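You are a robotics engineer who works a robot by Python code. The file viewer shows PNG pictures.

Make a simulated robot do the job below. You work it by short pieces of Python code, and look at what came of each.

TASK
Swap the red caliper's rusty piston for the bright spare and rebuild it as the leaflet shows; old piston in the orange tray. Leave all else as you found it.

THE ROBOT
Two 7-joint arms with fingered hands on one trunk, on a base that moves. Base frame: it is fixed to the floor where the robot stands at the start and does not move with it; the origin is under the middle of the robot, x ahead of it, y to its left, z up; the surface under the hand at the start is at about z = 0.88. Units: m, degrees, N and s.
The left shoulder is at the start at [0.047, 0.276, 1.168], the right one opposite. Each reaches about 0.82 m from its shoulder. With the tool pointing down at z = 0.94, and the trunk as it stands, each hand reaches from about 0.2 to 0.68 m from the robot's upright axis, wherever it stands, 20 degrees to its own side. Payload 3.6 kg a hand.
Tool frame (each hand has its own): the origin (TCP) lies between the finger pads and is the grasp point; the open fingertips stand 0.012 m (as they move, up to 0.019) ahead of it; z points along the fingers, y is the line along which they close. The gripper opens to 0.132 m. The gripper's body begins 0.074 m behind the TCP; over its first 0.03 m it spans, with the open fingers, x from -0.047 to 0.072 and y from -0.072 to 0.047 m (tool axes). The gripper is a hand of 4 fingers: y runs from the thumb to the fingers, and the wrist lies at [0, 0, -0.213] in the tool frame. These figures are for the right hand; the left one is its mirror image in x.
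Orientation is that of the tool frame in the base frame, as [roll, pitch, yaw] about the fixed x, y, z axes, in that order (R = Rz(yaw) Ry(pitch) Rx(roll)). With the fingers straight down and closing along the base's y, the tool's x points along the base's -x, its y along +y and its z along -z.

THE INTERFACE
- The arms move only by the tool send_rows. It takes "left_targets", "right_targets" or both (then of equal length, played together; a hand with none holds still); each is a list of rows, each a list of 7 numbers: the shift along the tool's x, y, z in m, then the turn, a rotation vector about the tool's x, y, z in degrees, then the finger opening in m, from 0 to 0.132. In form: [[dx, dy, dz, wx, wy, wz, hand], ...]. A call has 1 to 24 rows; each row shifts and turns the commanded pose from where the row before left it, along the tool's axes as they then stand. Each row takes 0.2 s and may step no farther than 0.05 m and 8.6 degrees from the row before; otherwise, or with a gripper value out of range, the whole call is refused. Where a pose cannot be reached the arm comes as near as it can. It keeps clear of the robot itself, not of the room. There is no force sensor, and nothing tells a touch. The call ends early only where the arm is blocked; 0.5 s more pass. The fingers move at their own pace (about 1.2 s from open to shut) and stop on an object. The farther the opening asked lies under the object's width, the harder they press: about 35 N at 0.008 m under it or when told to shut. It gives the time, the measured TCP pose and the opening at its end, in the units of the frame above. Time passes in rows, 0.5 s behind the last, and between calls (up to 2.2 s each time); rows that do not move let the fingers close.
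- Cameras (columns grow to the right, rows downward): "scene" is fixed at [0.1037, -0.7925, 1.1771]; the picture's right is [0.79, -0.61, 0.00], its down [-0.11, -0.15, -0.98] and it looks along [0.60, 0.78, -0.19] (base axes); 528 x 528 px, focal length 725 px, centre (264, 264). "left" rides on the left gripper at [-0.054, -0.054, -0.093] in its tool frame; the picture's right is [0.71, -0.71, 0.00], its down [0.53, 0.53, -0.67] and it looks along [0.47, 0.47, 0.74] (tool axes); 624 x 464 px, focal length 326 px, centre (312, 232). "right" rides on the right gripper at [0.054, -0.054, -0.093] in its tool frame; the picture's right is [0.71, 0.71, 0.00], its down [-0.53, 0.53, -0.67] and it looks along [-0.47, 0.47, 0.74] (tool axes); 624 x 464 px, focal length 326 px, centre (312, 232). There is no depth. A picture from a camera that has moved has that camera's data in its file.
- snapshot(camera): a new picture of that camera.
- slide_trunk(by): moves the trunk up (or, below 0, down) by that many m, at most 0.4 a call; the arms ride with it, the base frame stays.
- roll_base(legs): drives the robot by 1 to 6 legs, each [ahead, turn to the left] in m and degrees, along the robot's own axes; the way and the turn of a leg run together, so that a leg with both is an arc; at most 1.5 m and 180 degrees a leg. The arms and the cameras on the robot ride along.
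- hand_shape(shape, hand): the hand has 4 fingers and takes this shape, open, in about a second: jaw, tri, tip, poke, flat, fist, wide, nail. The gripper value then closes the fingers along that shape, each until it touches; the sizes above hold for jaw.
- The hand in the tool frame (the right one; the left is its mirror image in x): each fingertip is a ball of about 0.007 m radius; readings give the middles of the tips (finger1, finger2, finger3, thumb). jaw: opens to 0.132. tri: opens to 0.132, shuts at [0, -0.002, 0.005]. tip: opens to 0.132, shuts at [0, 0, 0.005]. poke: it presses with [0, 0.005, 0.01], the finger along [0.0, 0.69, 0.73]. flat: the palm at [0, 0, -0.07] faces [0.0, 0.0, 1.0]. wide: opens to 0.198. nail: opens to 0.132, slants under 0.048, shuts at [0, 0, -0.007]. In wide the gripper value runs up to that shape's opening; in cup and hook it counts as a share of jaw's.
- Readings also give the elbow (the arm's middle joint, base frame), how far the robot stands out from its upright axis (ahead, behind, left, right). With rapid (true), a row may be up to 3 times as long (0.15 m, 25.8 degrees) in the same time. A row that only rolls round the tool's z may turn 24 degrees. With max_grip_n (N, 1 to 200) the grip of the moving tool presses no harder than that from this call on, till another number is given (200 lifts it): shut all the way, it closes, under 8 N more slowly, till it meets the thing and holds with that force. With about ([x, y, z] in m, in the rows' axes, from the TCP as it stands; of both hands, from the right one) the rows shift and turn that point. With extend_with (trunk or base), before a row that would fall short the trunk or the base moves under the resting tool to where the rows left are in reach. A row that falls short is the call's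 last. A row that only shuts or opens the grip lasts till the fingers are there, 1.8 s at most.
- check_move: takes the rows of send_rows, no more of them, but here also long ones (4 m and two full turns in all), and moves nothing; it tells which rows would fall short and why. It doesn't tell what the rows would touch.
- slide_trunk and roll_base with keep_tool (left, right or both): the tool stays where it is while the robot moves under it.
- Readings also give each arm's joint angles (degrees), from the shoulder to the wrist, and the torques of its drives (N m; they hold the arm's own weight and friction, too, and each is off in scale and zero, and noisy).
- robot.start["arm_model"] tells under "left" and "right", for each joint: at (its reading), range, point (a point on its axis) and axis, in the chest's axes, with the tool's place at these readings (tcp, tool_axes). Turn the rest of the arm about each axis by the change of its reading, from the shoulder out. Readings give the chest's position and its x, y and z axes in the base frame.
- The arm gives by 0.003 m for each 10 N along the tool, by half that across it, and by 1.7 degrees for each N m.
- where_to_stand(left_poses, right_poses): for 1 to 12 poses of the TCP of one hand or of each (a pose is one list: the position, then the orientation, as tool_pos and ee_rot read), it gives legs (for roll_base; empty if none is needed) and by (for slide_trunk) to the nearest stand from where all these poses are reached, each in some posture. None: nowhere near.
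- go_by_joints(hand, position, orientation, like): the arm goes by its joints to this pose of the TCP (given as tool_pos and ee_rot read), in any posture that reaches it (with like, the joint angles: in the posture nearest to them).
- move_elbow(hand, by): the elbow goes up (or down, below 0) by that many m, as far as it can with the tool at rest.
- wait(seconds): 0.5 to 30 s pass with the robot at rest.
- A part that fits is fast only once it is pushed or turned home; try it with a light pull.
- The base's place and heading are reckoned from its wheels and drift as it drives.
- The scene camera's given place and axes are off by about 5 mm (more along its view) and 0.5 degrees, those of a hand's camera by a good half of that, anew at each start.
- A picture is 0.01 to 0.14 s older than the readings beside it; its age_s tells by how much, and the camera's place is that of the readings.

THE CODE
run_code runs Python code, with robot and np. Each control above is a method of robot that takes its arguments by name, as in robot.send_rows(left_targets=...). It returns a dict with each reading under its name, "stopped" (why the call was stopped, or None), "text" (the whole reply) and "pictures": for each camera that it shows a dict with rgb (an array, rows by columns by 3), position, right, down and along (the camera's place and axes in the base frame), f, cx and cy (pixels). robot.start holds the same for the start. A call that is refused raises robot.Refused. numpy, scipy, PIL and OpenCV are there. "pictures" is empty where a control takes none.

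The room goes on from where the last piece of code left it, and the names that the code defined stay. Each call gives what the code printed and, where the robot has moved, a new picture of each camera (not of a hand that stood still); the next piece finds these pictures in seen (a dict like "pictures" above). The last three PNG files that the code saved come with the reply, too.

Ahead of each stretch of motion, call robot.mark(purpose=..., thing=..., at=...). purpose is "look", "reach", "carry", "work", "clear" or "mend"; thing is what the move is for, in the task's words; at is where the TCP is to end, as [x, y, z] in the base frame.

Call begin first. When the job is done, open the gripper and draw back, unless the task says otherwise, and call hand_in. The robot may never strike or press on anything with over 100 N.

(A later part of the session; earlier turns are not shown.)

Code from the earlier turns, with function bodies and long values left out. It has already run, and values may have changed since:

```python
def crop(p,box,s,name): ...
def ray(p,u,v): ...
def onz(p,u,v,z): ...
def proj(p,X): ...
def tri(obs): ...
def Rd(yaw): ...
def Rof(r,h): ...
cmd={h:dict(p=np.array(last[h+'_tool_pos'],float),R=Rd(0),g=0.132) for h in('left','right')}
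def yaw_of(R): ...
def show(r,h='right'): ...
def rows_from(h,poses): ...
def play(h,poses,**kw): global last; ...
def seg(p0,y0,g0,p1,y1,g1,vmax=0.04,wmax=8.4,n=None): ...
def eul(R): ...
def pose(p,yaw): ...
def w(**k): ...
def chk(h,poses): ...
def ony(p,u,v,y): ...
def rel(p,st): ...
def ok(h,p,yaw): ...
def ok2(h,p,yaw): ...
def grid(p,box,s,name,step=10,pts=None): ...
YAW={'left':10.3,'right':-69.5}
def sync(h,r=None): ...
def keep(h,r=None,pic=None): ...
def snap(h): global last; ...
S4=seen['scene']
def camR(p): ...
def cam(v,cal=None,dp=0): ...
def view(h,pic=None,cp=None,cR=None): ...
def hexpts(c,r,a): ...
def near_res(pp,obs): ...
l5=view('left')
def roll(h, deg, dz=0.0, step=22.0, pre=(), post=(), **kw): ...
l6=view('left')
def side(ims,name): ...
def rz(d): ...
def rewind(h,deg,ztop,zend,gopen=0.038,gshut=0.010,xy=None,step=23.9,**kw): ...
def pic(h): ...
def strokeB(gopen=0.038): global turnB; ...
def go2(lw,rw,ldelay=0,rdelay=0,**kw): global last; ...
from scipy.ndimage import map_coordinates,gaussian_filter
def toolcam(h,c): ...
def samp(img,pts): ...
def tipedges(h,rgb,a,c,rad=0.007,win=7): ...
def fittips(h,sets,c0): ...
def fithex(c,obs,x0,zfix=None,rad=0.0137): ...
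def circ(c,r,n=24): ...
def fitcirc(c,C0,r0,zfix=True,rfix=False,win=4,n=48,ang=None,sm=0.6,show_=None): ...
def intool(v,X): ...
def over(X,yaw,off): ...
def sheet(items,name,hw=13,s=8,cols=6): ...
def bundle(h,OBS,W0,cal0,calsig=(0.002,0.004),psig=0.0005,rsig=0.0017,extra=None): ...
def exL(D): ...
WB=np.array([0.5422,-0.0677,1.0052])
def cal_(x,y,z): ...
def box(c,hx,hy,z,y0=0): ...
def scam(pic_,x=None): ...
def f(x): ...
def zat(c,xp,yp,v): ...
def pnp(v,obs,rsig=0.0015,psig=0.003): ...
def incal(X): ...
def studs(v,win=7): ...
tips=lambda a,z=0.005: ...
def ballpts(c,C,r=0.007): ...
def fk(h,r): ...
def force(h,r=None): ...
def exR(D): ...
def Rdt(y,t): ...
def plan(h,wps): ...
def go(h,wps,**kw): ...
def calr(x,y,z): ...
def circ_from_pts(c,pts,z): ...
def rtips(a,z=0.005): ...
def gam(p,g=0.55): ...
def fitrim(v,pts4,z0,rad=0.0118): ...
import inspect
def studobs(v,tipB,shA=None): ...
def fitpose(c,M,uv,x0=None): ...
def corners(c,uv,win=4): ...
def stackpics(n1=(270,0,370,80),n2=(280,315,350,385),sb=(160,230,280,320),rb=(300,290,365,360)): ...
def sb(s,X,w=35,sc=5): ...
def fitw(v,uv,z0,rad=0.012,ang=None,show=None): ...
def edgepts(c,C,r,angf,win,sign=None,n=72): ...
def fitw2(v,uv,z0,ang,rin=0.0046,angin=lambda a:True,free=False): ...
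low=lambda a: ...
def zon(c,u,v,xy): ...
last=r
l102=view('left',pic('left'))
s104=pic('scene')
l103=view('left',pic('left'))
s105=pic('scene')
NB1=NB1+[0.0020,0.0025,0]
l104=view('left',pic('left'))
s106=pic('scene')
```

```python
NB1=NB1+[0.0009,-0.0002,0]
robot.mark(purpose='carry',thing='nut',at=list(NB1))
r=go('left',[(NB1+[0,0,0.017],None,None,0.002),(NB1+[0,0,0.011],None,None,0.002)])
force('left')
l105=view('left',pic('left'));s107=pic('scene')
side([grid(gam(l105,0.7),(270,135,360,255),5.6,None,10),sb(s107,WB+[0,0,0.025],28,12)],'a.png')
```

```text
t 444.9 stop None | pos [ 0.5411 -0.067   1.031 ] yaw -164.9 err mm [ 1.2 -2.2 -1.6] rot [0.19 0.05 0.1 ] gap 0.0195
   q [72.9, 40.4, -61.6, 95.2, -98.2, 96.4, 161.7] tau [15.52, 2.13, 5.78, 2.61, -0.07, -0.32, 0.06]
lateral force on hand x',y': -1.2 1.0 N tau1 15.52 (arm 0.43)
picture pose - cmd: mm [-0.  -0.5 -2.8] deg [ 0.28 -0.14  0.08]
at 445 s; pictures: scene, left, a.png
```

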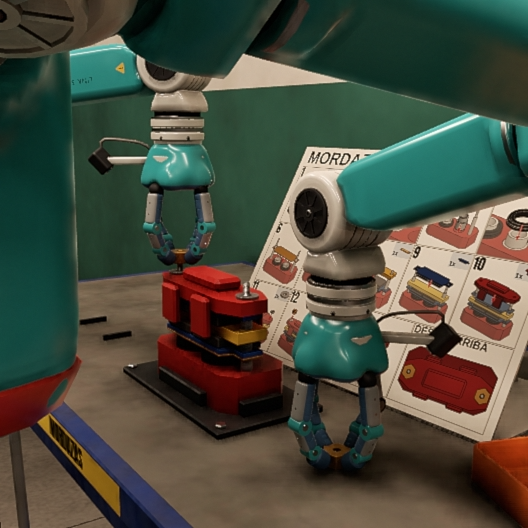

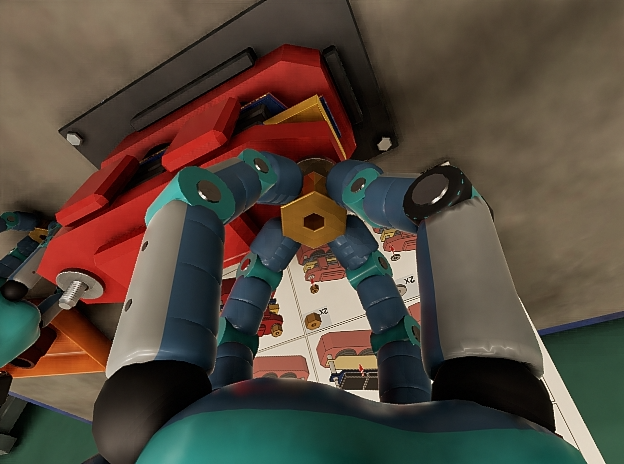

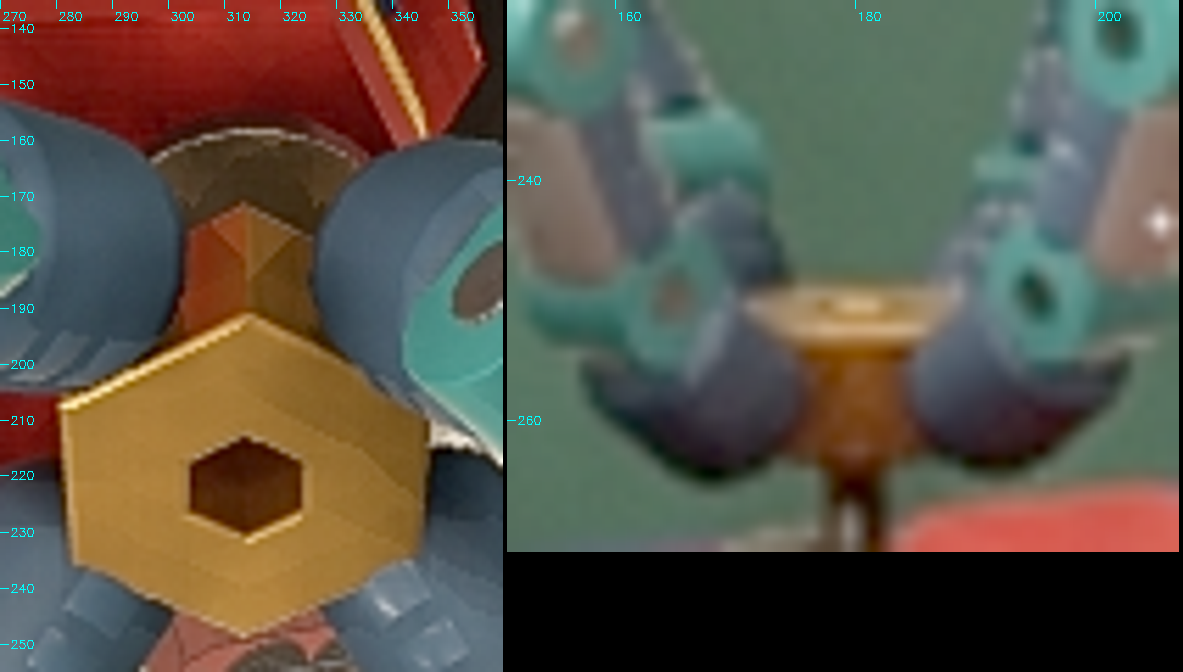

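```python
NB1=NB1+[-0.0004,0.0001,0]
robot.mark(purpose='work',thing='nut',at=list(NB1))
r=go('left',[(np.r_[NB1[:2],1.0275],None,None,0.002)])
force('left')
l106=view('left',pic('left'));s108=pic('scene')
side([grid(gam(l106,0.7),(270,135,360,255),5.6,None,10),sb(s108,WB+[0,0,0.02],28,12)],'a.png')
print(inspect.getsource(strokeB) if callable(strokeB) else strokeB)
```

```text
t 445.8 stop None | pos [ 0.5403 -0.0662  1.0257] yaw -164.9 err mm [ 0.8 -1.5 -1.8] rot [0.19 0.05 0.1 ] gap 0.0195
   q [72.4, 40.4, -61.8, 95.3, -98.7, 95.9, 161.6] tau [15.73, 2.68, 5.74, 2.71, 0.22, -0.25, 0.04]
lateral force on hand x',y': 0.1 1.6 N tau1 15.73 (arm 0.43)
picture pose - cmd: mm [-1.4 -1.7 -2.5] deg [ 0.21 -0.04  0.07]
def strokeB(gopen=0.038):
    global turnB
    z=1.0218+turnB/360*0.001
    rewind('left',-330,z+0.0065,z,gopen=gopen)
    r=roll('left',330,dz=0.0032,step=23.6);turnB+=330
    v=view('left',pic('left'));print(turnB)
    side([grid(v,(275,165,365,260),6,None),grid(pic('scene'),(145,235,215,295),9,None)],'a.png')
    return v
at 446 s; pictures: scene, left, a.png
```

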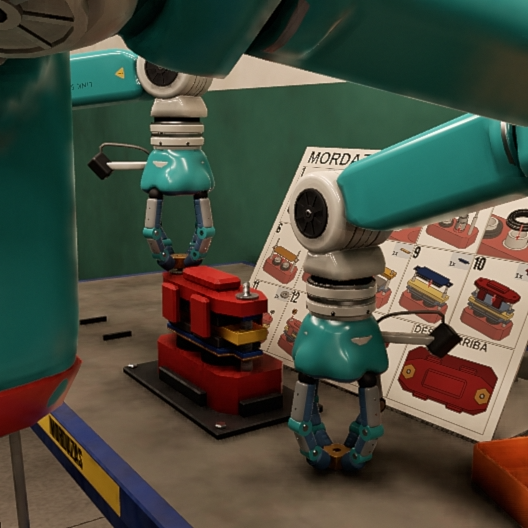

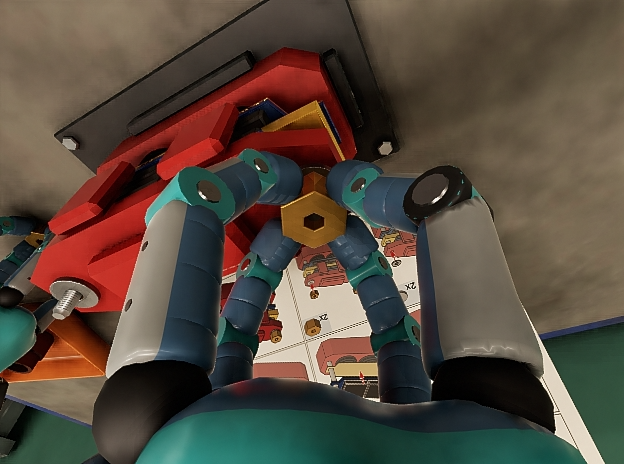

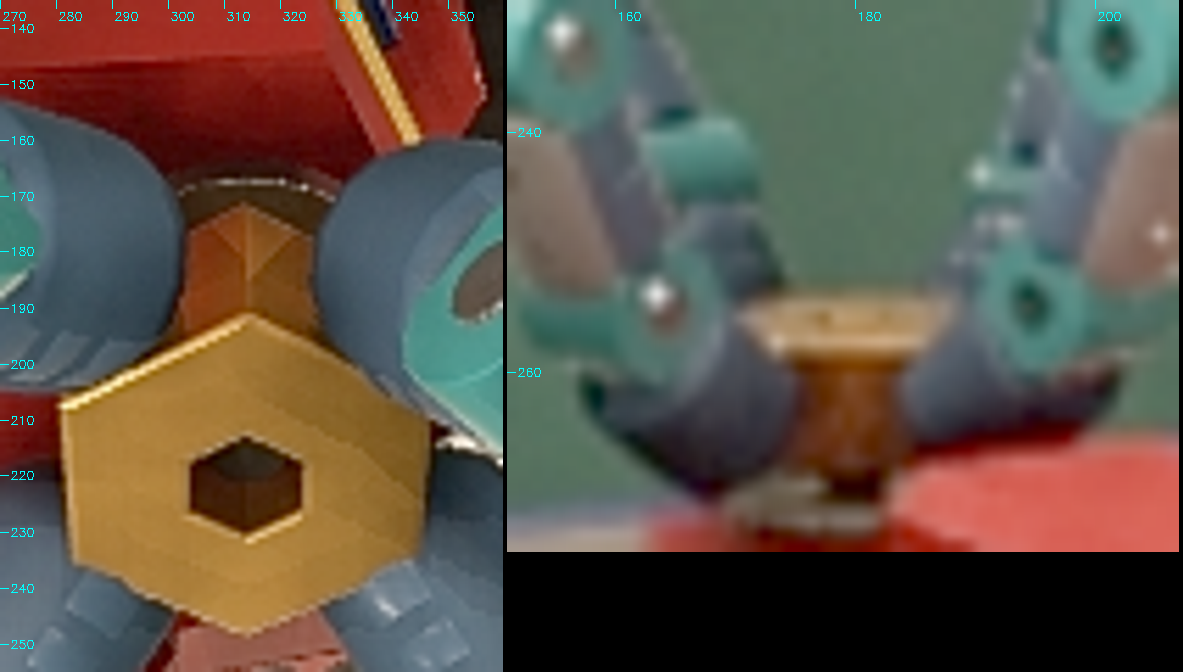

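```python
NB1=NB1+[0,0.0003,0]
r=go('left',[(np.r_[NB1[:2],1.025],None,None,0.0015)])
force('left')
l107=view('left',pic('left'));s109=pic('scene')
side([grid(gam(l107,0.7),(270,135,360,255),5.6,None,10),sb(s109,WB+[0,0,0.02],28,12)],'a.png')
```

```text
t 446.3 stop None | pos [ 0.5403 -0.0662  1.0255] yaw -164.9 err mm [ 0.8 -1.8  0.5] rot [ 0.22 -0.04  0.1 ] gap 0.0195
   q [72.3, 40.5, -61.8, 95.4, -98.8, 95.8, 161.6] tau [13.87, 2.86, 4.99, 2.78, 0.19, -0.3, 0.04]
lateral force on hand x',y': -0.1 1.7 N tau1 13.87 (arm 0.43)
picture pose - cmd: mm [-1.4 -1.9 -0.1] deg [ 0.17 -0.15  0.06]
at 446 s; pictures: scene, a.png
```

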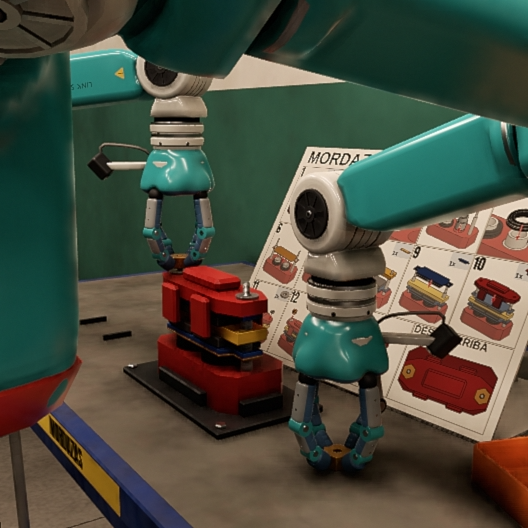

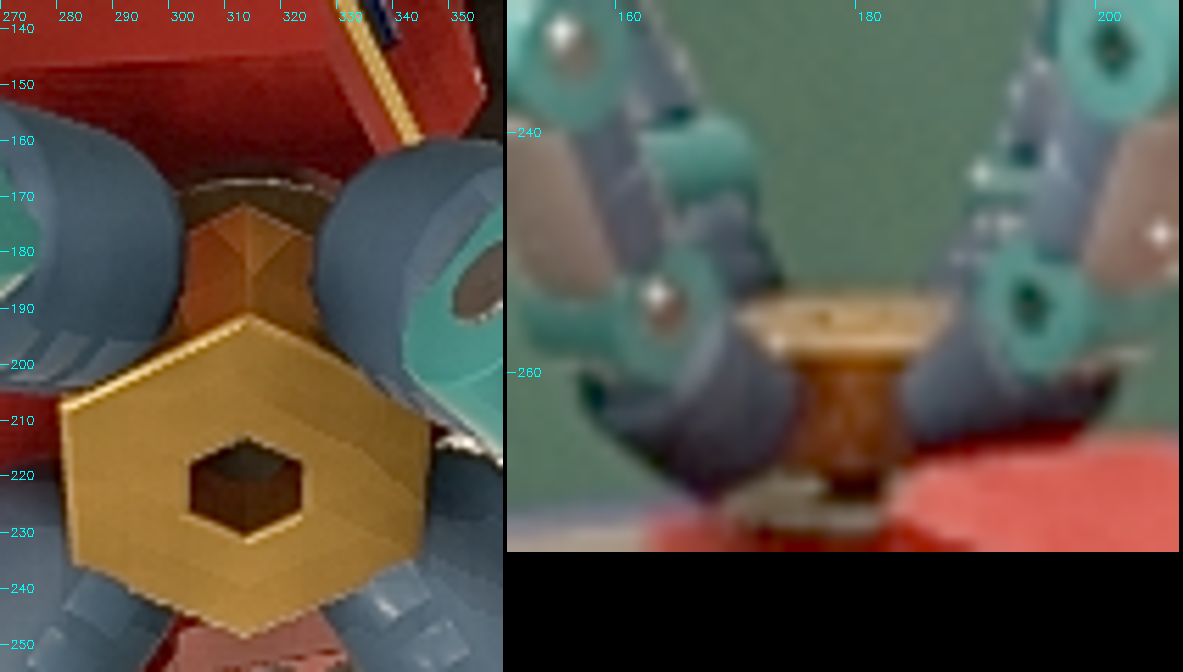

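```python
robot.mark(purpose='work',thing='nut',at=list(NB1))
r=roll('left',-330,dz=-0.0011,step=23.6);tB=330
force('left')
l108=view('left',pic('left'));s110=pic('scene')
side([grid(gam(l108,0.7),(270,135,360,255),5.6,None,10),sb(s110,WB+[0,0,0.02],28,12)],'a.png')
```

```text
t 449.6 stop None | pos [ 0.5392 -0.0678  1.024 ] yaw -135.0 err mm [-0.3 -3.4  0.1] rot [ 0.07 -0.07 -0.  ] gap 0.0193
   q [78.8, 43.2, -71.7, 95.4, -92.7, 88.1, -167.8] tau [13.26, 2.95, 4.27, 1.89, -0.25, -0.64, -0.04]
lateral force on hand x',y': -2.7 1.7 N tau1 13.26 (arm 0.43)
picture pose - cmd: mm [-1.3 -1.1 -0.2] deg [ 0.02 -0.17  0.05]
at 450 s; pictures: scene, left, a.png
```

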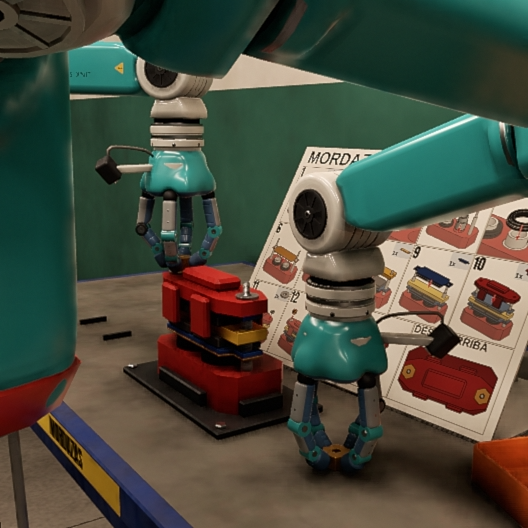

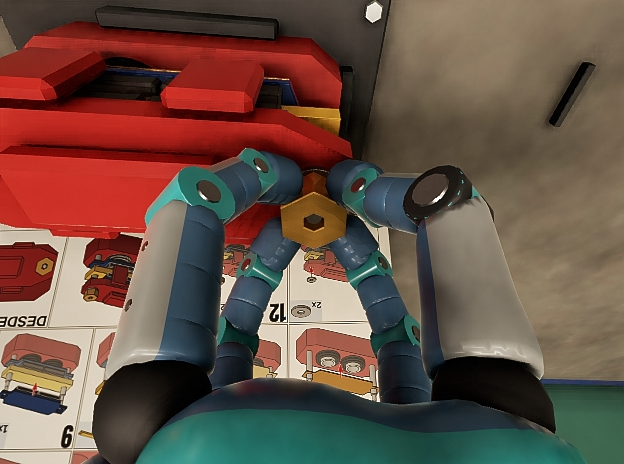

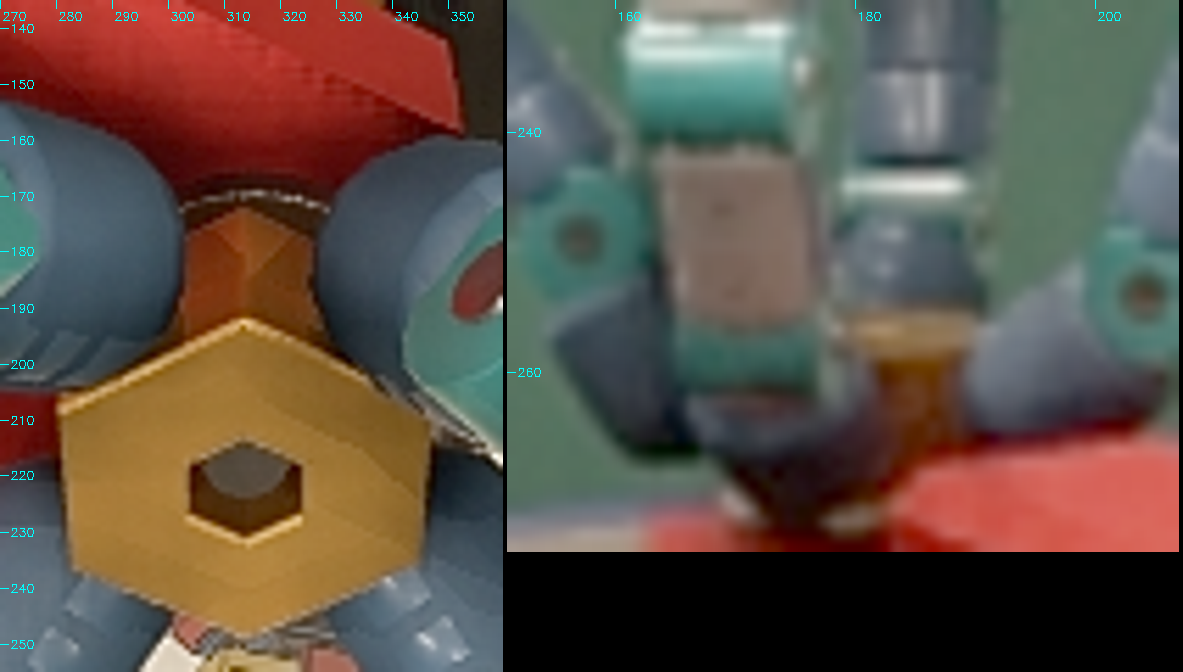

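```python
NB1=NB1+[-0.0007,0.0004,0]
def downB(deg=330):
    global tB
    z=1.0270-tB/360*0.00125
    rewind('left',330,z+0.006,z,gopen=0.038,xy=NB1[:2])
    r=roll('left',-deg,dz=-0.0016*deg/330,step=23.6);tB+=deg
    force('left');print('turned',tB)
    return view('left',pic('left')),pic('scene')
l109,s111=downB()
ims=[grid(gam(l109,0.7),(275,160,355,255),5,None,10)]
if abs(last['left_joint torques'][6])<0.2:
    l110,s112=downB();ims+=[grid(gam(l110,0.7),(275,160,355,255),5,None,10),sb(s112,WB+[0,0,0.02],28,10)]
side(ims,'a.png')
```

```text
t 456.2 stop None | pos [ 0.5401 -0.0678  1.0208] yaw -165.3 err mm [ 1.3 -3.8 -5.1] rot [-0.12  0.07 -0.3 ] gap 0.0219
   q [73.6, 41.4, -64.5, 95.6, -97.1, 93.3, 161.5] tau [16.96, 4.32, 7.48, 2.73, 0.25, 0.58, -0.02]
t 459.5 stop None | pos [ 0.5395 -0.0668  1.0198] yaw -135.3 err mm [ 0.7 -2.8 -4.5] rot [-0.14 -0.14 -0.3 ] gap 0.0225
   q [78.9, 43.4, -72.3, 95.9, -92.8, 87.4, -167.7] tau [18.5, 4.8, 7.25, 2.22, 0.4, 0.83, -0.02]
lateral force on hand x',y': 3.8 -2.1 N tau1 18.50 (arm 0.42)
turned 660
picture pose - cmd: mm [ 0.1 -1.2 -6.2] deg [ 0.04 -0.05 -0.16]
t 465.2 stop None | pos [ 0.5393 -0.0664  1.0217] yaw -165.1 err mm [ 0.5 -2.4 -3. ] rot [-0.05  0.19 -0.1 ] gap 0.0256
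   q [74.4, 41.7, -65.4, 95.2, -96.4, 92.9, 161.4] tau [16.37, 4.99, 6.35, 2.16, -0.31, 0.55, 0.03]
t 468.5 stop None | pos [ 0.5383 -0.0665  1.0214] yaw -135.1 err mm [-0.5 -2.5 -1.7] rot [ 0.28 -0.   -0.1 ] gap 0.0257
   q [79.2, 43.4, -72.6, 95.8, -92.6, 87.4, -167.7] tau [16.93, 3.98, 5.92, 2.24, 0.01, 0.41, -0.01]
lateral force on hand x',y': 1.2 -1.5 N tau1 16.93 (arm 0.43)
turned 990
picture pose - cmd: mm [-1.1 -1.6 -2.1] deg [ 0.16 -0.09 -0.24]
at 469 s; pictures: scene, left, a.png
```

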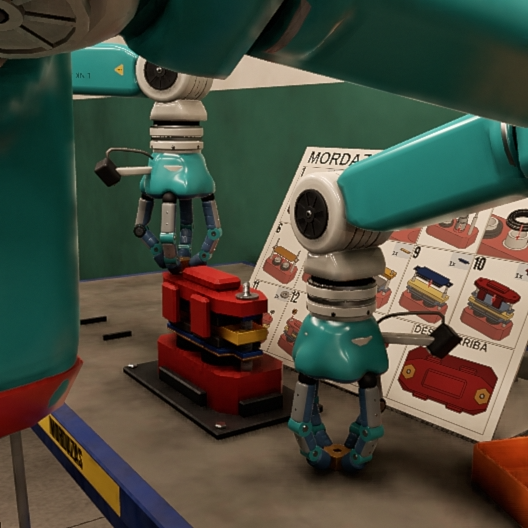

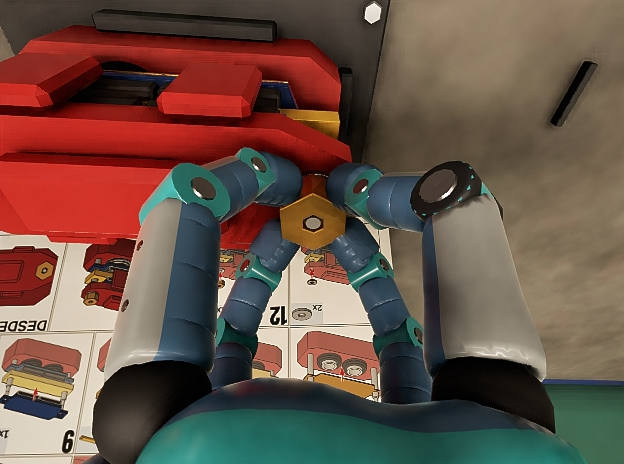

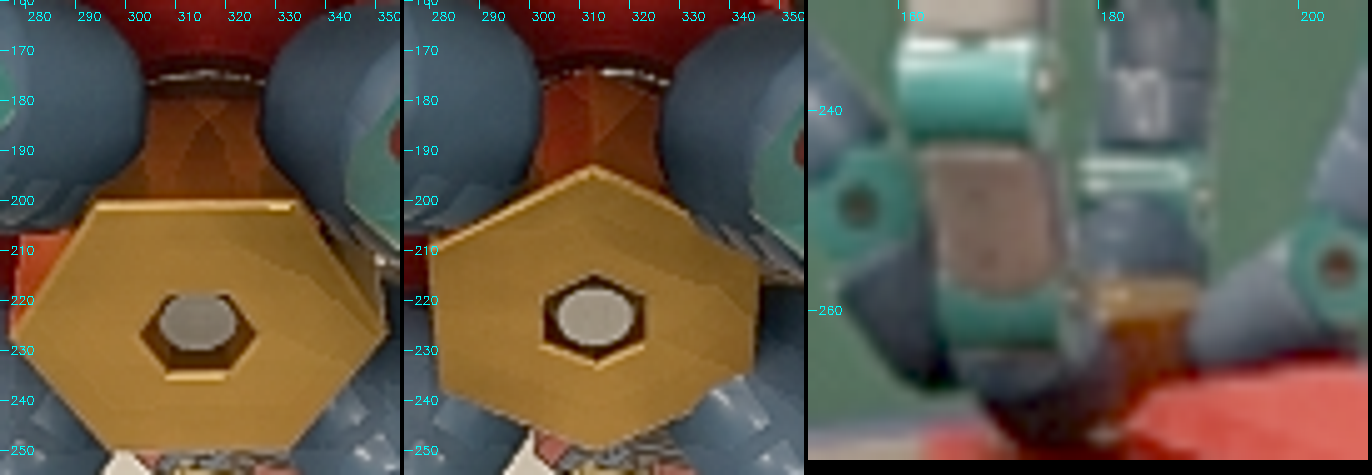

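```python
z=1.0225
rewind('left',330,1.029,z,gopen=0.038,xy=NB1[:2])
ims=[]
r=roll('left',-188,dz=-0.0007,step=23.6);tB+=188;force('left')
v_=view('left',pic('left'));ims.append(grid(gam(v_,0.7),(275,160,355,255),5,None,10))
side(ims,'a.png')
```

```text
t 474.1 stop None | pos [ 0.5393 -0.069   1.0196] yaw -164.9 err mm [ 0.5 -5.  -2.9] rot [-0.03  0.1   0.1 ] gap 0.0235
   q [75.0, 41.9, -67.0, 95.3, -95.8, 91.3, 162.0] tau [16.25, 4.09, 6.25, 2.6, 0.12, 0.37, 0.02]
t 476.2 stop None | pos [ 0.5408 -0.0686  1.0196] yaw 6.9 err mm [ 2.  -4.6 -2.2] rot [-0.27 -0.23 -0.1 ] gap 0.0242
   q [77.9, 43.1, -71.5, 95.7, -93.6, 87.5, -26.0] tau [16.7, 5.88, 5.85, 2.4, 0.05, 1.15, -0.07]
lateral force on hand x',y': 3.3 -4.2 N tau1 16.70 (arm 0.43)
picture pose - cmd: mm [ 1.3 -4.2 -2.5] deg [-0.23 -0.08 -0.08]
at 476 s; pictures: scene, left, a.png
```

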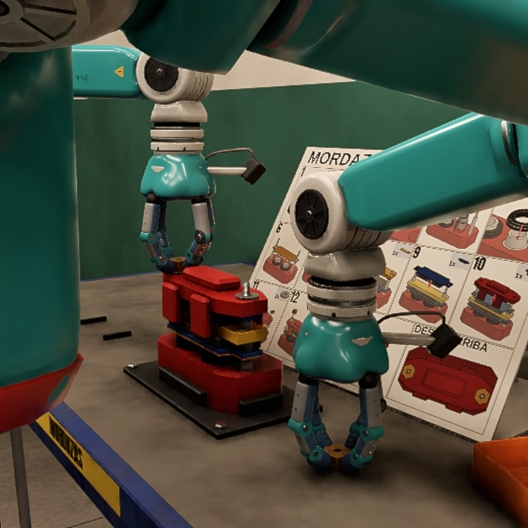

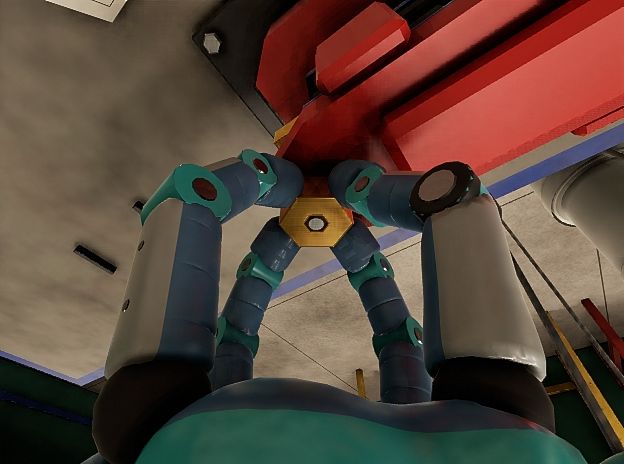

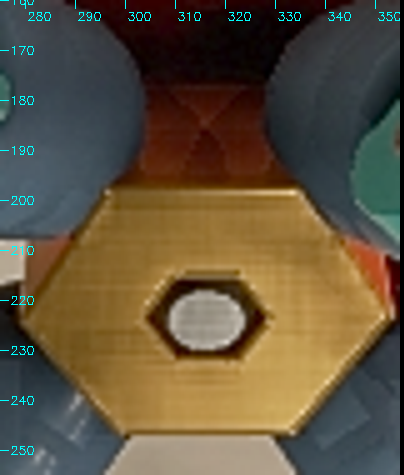

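```python
NB1=NB1+[0.0008,-0.0012,0]
go('left',[(np.r_[NB1[:2],cmd['left']['p'][2]],YAW['left']-8,None)]);tB+=8
ims=[]
for k_ in range(2):
    r=roll('left',-67,dz=-0.0002,step=23.6);tB+=67;force('left')
    v_=view('left',pic('left'));ims.append(grid(gam(v_,0.7),(275,160,355,255),5,None,10))
    if abs(r['left_joint torques'][6])>0.2:break
print(tB,YAW)
side(ims,'a.png')
```

```text
t 476.9 stop None | pos [ 0.5408 -0.0688  1.0195] yaw -1.3 err mm [ 1.2 -3.6 -2.3] rot [ 0.   0.2 -0.3] gap 0.0243
   q [78.1, 42.8, -71.7, 95.2, -93.2, 87.8, -34.3] tau [17.36, 4.48, 6.35, 2.8, 0.33, 0.59, 0.01]
t 478.0 stop None | pos [ 0.5403 -0.0688  1.0194] yaw -68.3 err mm [ 0.7 -3.6 -2.2] rot [-0.17  0.15 -0.3 ] gap 0.0242
   q [78.8, 43.1, -72.7, 95.2, -92.6, 87.0, -101.2] tau [16.37, 5.44, 6.61, 1.62, -0.26, 0.38, 0.01]
lateral force on hand x',y': 0.1 -2.2 N tau1 16.37 (arm 0.43)
picture pose - cmd: mm [-0.2 -2.4 -1.6] deg [-0.08  0.11 -0.37]
t 479.1 stop None | pos [ 0.5397 -0.0668  1.019 ] yaw -135.1 err mm [ 0.1 -1.6 -2.4] rot [ 0.    0.28 -0.1 ] gap 0.0246
   q [79.4, 43.2, -73.5, 95.2, -92.1, 86.5, -168.0] tau [17.28, 4.48, 6.67, 1.51, 0.0, 0.1, 0.02]
lateral force on hand x',y': 0.3 -0.4 N tau1 17.28 (arm 0.43)
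picture pose - cmd: mm [-0.7 -1.5 -3.4] deg [-0.07  0.07 -0.07]
1320 {'left': -135, 'right': 88.1}
at 479 s; pictures: scene, left, a.png
```

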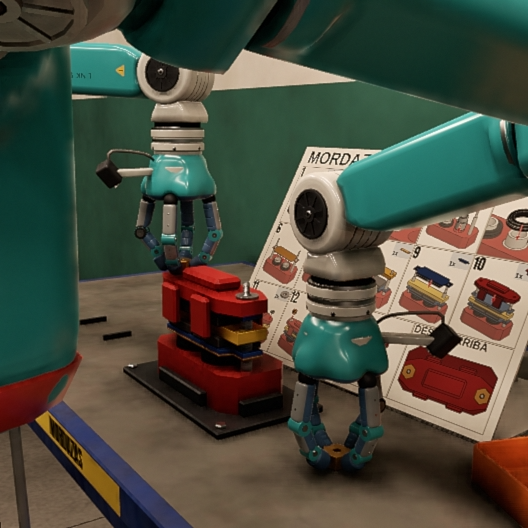

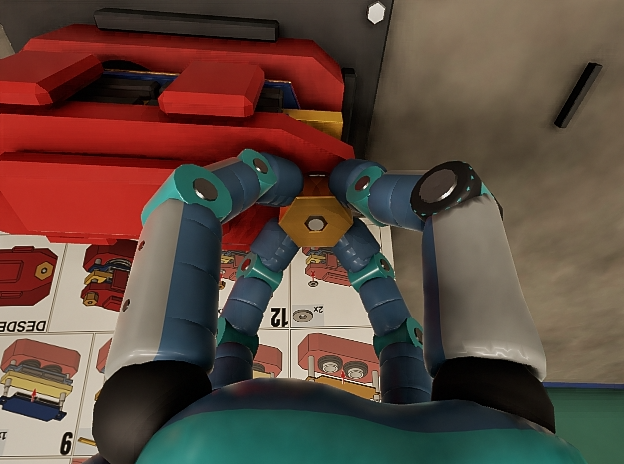

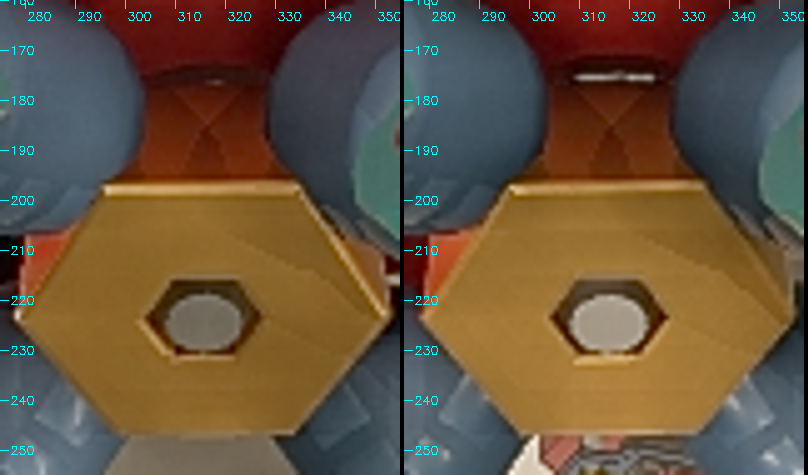

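```python
l111=v_
side([grid(gam(v,0.7),(285,190,350,255),7,None,10) for v in (l5,l6,l111)],'a.png')
side([grid(gam(v,0.7),(160,245,205,285),12,None,10) for v in (S4,pic('scene'))],'b.png')
```

```text
at 479 s; pictures: a.png, b.png
```

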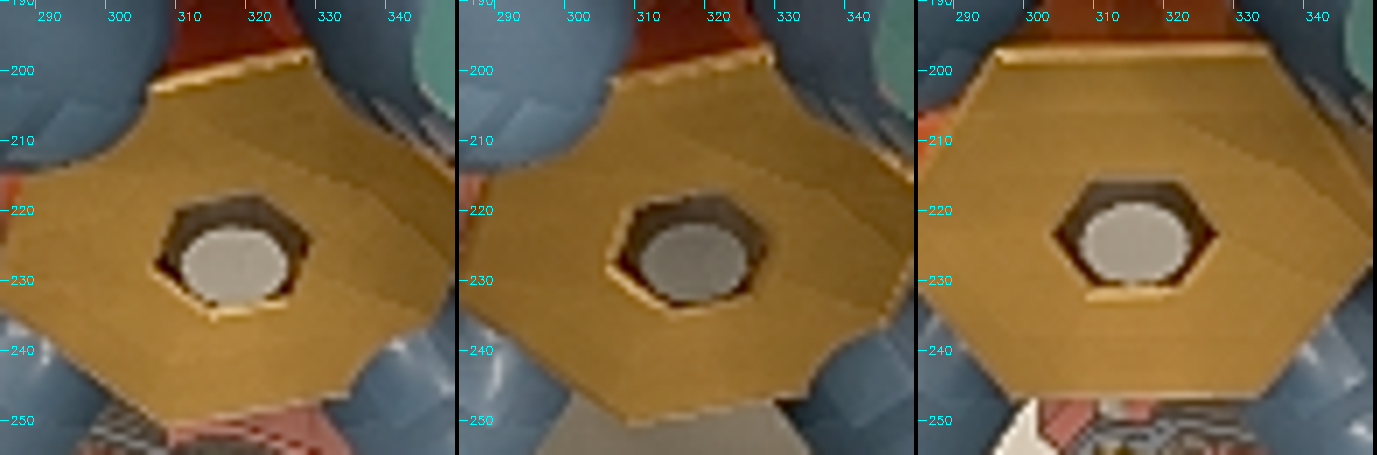

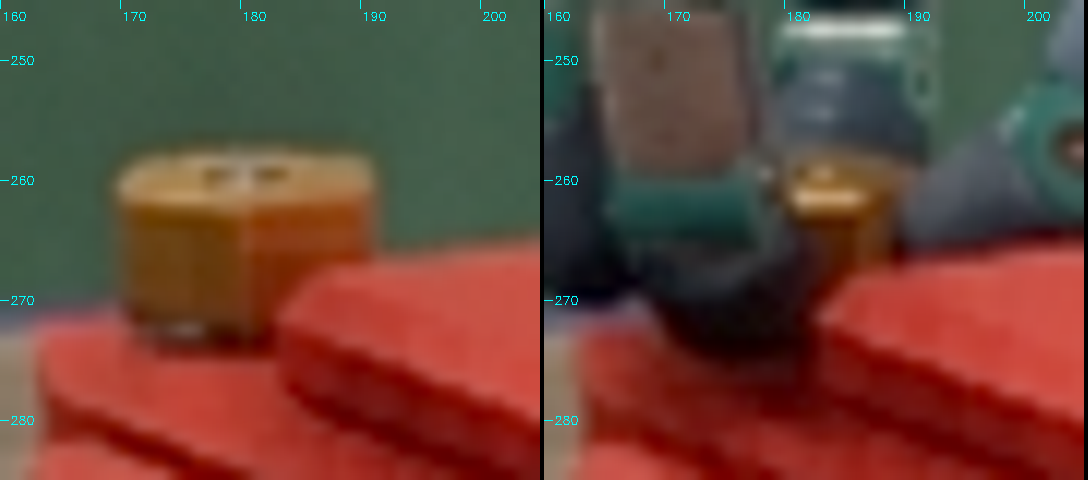

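```python
NB1=NB1+[0.0,-0.0003,0]
rewind('left',270,1.0285,1.0215,gopen=0.038,xy=NB1[:2])
ims=[]
for d_ in (94,47,47,47):
    r=roll('left',-d_,dz=-0.0001,step=23.6);tB+=d_;force('left')
    v_=view('left',pic('left'));ims.append(grid(gam(v_,0.7),(275,160,355,255),4.5,None,10))
    if abs(r['left_joint torques'][6])>0.15 or r['stopped']:break
print(tB,YAW)
side(ims,'a.png')
```

```text
t 484.4 stop None | pos [ 0.5402 -0.0666  1.0186] yaw 134.6 err mm [ 0.6 -1.1 -2.9] rot [-0.07  0.07 -0.4 ] gap 0.0176
   q [77.3, 42.6, -70.4, 95.3, -94.1, 88.7, 101.8] tau [16.13, 3.89, 6.05, 2.93, 0.3, 0.13, 0.08]
t 485.7 stop None | pos [ 0.5393 -0.0675  1.0182] yaw 40.8 err mm [-0.3 -2.  -3.2] rot [ 0.08  0.07 -0.2 ] gap 0.0176
   q [78.4, 42.8, -72.1, 95.3, -93.2, 87.7, 8.1] tau [17.1, 3.64, 6.95, 2.7, 0.56, -0.03, -0.03]
lateral force on hand x',y': 2.1 1.7 N tau1 17.10 (arm 0.43)
picture pose - cmd: mm [-0.3 -1.4 -4.1] deg [ 0.09  0.14 -0.22]
t 486.6 stop None | pos [ 0.5392 -0.0674  1.0181] yaw -5.9 err mm [-0.4 -1.9 -3.2] rot [-0.2   0.02  0.1 ] gap 0.0176
   q [78.7, 43.2, -72.6, 95.5, -92.9, 86.9, -38.7] tau [16.57, 3.62, 6.86, 2.2, 0.15, 0.22, -0.05]
lateral force on hand x',y': 1.2 -0.4 N tau1 16.57 (arm 0.43)
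picture pose - cmd: mm [-0.  -1.8 -4.7] deg [-0.19 -0.04  0.09]
t 488.3 stop None | pos [ 0.5392 -0.0673  1.0181] yaw -52.5 err mm [-0.4 -1.8 -3.1] rot [0.02 0.14 0.5 ] gap 0.0177
   q [79.2, 43.2, -73.2, 95.3, -92.4, 86.7, -85.3] tau [18.58, 4.08, 7.64, 2.01, -0.06, 0.15, -0.25]
lateral force on hand x',y': 0.2 -0.7 N tau1 18.58 (arm 0.43)
picture pose - cmd: mm [-0.1 -2.4 -2.9] deg [0.08 0.13 0.45]
1508 {'left': -53, 'right': 88.1}
at 488 s; pictures: scene, left, a.png
```

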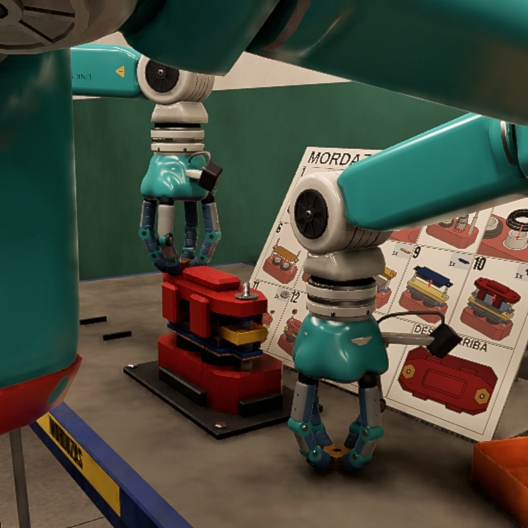

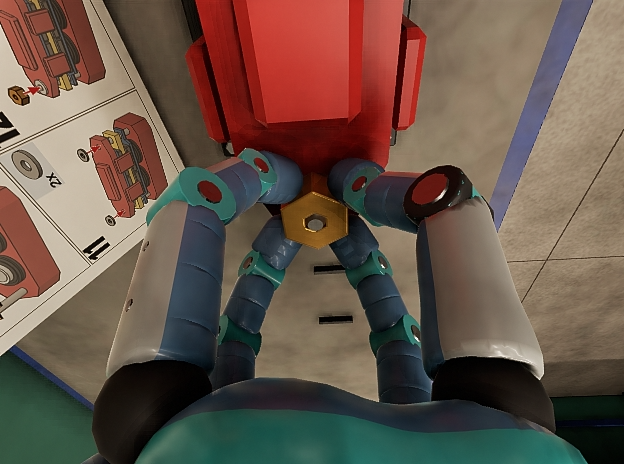

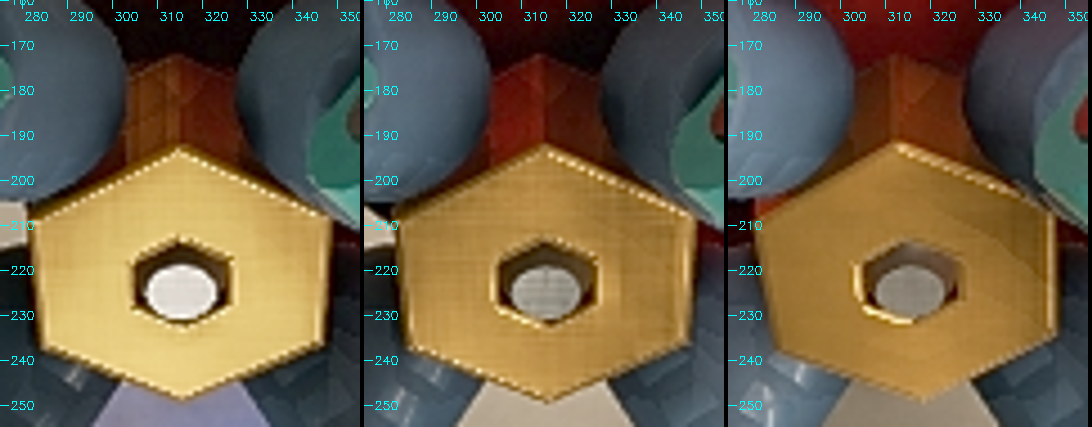

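```python
def hexang(v,z=None):
    # angle of the nut from its top outline
    c=cam(v);z=v['cp'][2]-0.0 if z is None else z
    img=gaussian_filter(c['rgb'].astype(float),(0.6,0.6,0))
    return c
l112=v_
r=roll('left',-15,step=7.5);tB+=15;force('left')
l113=view('left',pic('left'))
side([grid(gam(v,0.7),(275,160,355,255),7,None,10) for v in (l112,l113)],'a.png')
```

```text
t 489.2 stop None | pos [ 0.5392 -0.0672  1.0182] yaw -67.1 err mm [-0.4 -1.7 -3. ] rot [0.18 0.08 0.9 ] gap 0.0177
   q [79.4, 43.2, -73.4, 95.4, -92.5, 86.7, -99.7] tau [19.37, 3.92, 7.77, 1.9, -0.05, 0.3, -0.5]
lateral force on hand x',y': 0.6 -1.3 N tau1 19.37 (arm 0.43)
picture pose - cmd: mm [ 0.4 -0.4 -2.3] deg [ 0.23 -0.08  0.87]
at 489 s; pictures: scene, left, a.png
```

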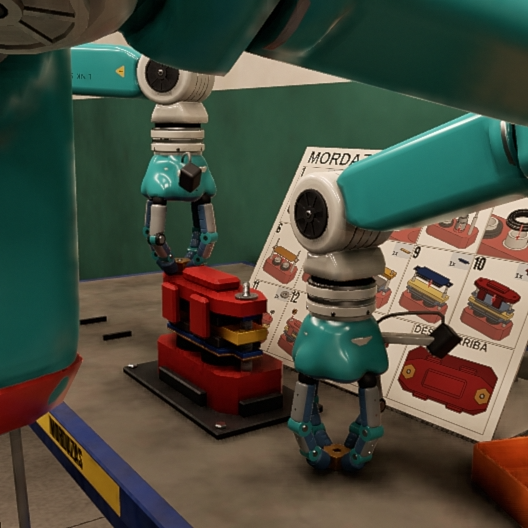

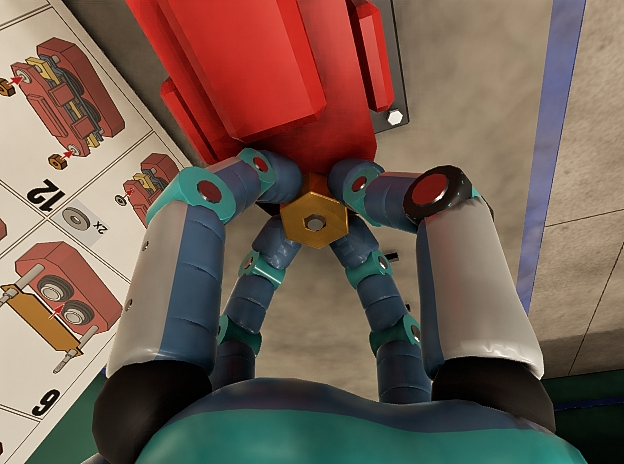

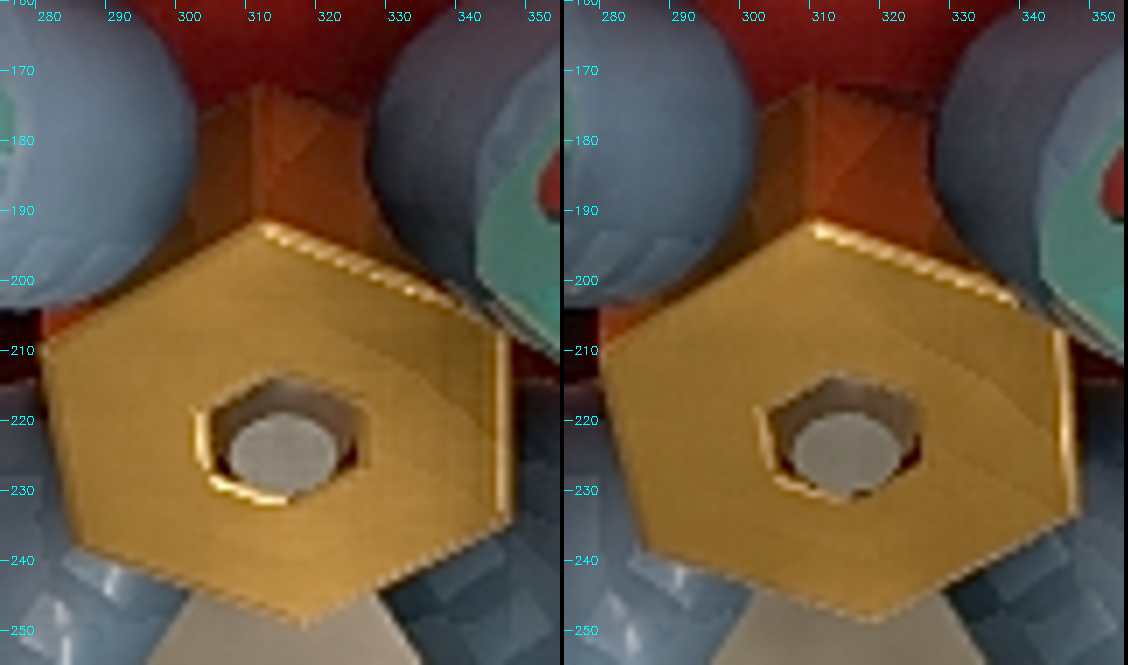

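```python
r=roll('left',-14,step=7);tB+=14;force('left')
l114=view('left',pic('left'))
side([grid(gam(v,0.7),(275,160,355,255),7,None,10) for v in (l113,l114)],'a.png')
```

```text
t 490.1 stop None | pos [ 0.5393 -0.0672  1.0183] yaw -81.3 err mm [-0.3 -1.7 -2.9] rot [-0.2  -0.03  0.7 ] gap 0.0176
   q [79.3, 43.4, -73.4, 95.5, -92.3, 86.3, -114.1] tau [18.96, 3.41, 8.24, 2.13, -0.18, 0.08, -0.37]
lateral force on hand x',y': -0.5 -0.8 N tau1 18.96 (arm 0.43)
picture pose - cmd: mm [-0.4 -2.  -3. ] deg [-0.12 -0.03  0.69]
at 490 s; pictures: scene, left, a.png
```

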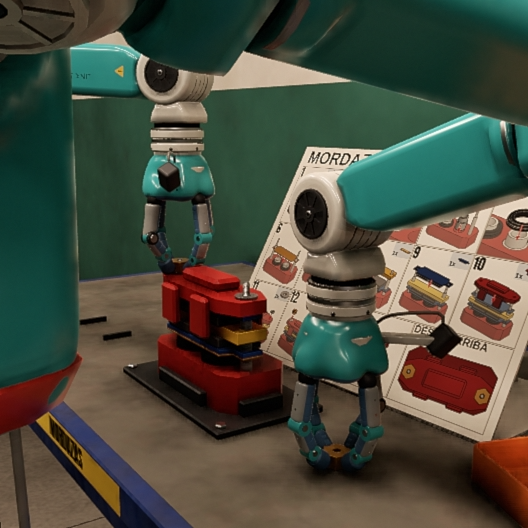

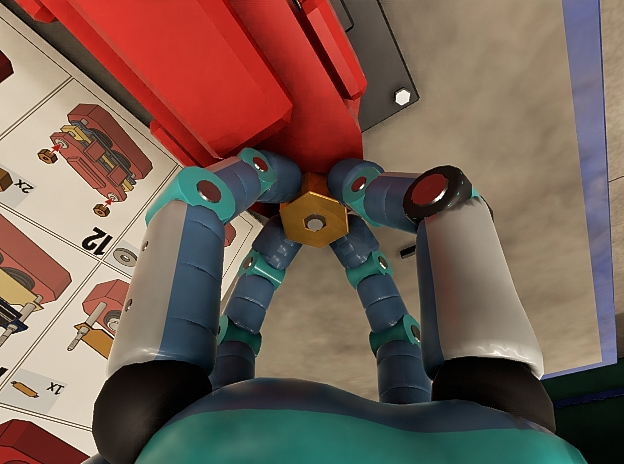

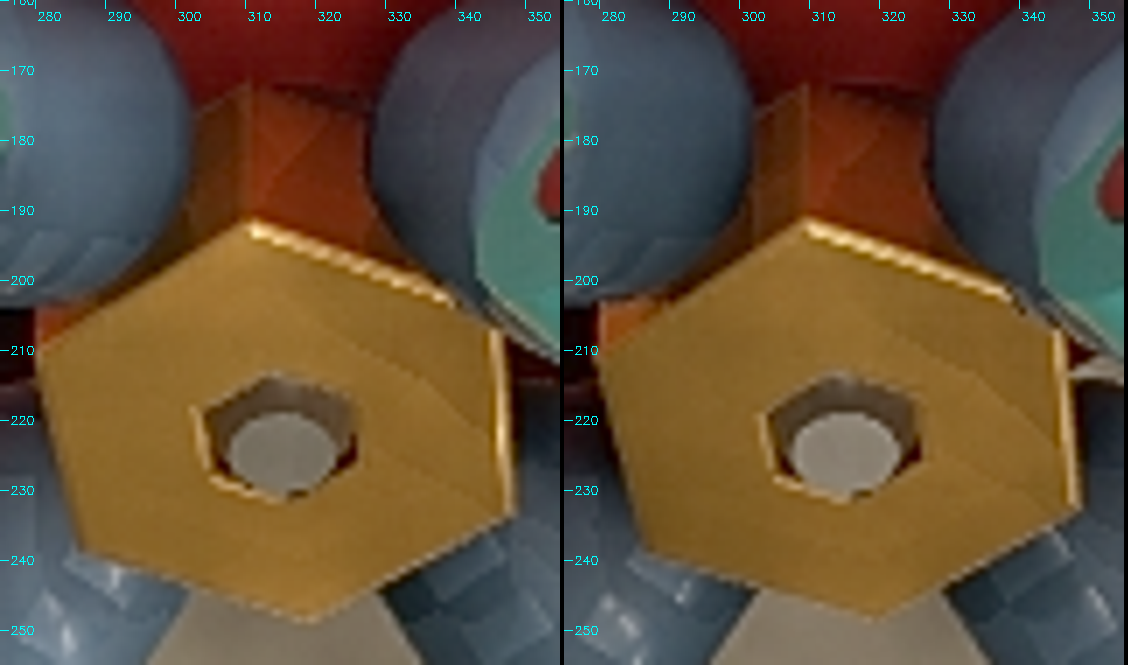

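```python
ims=[];
for d_ in (16,16):
    r=roll('left',-d_,step=8);tB+=d_;force('left')
    v_=view('left',pic('left'));ims.append(grid(gam(v_,0.7),(275,160,355,255),7,None,10))
    if abs(r['left_joint torques'][6])>0.75 or r['stopped']:break
l115=v_
print(tB,YAW)
side(ims,'a.png')
```

```text
t 491.0 stop None | pos [ 0.5378 -0.066   1.0193] yaw -97.2 err mm [-1.8 -0.5 -1.9] rot [0.14 0.28 0.8 ] gap 0.017
   q [79.5, 43.4, -73.6, 95.4, -92.2, 86.6, -130.0] tau [18.22, 3.19, 8.22, 1.79, -0.58, -1.01, -0.47]
lateral force on hand x',y': -5.0 2.2 N tau1 18.22 (arm 0.43)
picture pose - cmd: mm [-3.2  0.3 -3.2] deg [0.24 0.08 0.75]
t 491.9 stop None | pos [ 0.5396 -0.0659  1.0198] yaw -113.4 err mm [-0.  -0.4 -1.4] rot [0.4  0.15 0.6 ] gap 0.0163
   q [79.7, 43.4, -73.8, 95.5, -92.1, 86.7, -146.1] tau [19.02, 1.48, 8.0, 2.35, 0.46, -0.57, -0.44]
lateral force on hand x',y': 0.2 3.4 N tau1 19.02 (arm 0.43)
picture pose - cmd: mm [ 0.1  1.5 -2.1] deg [0.32 0.08 0.53]
1569 {'left': -114, 'right': 88.1}
at 492 s; pictures: scene, left, a.png
```

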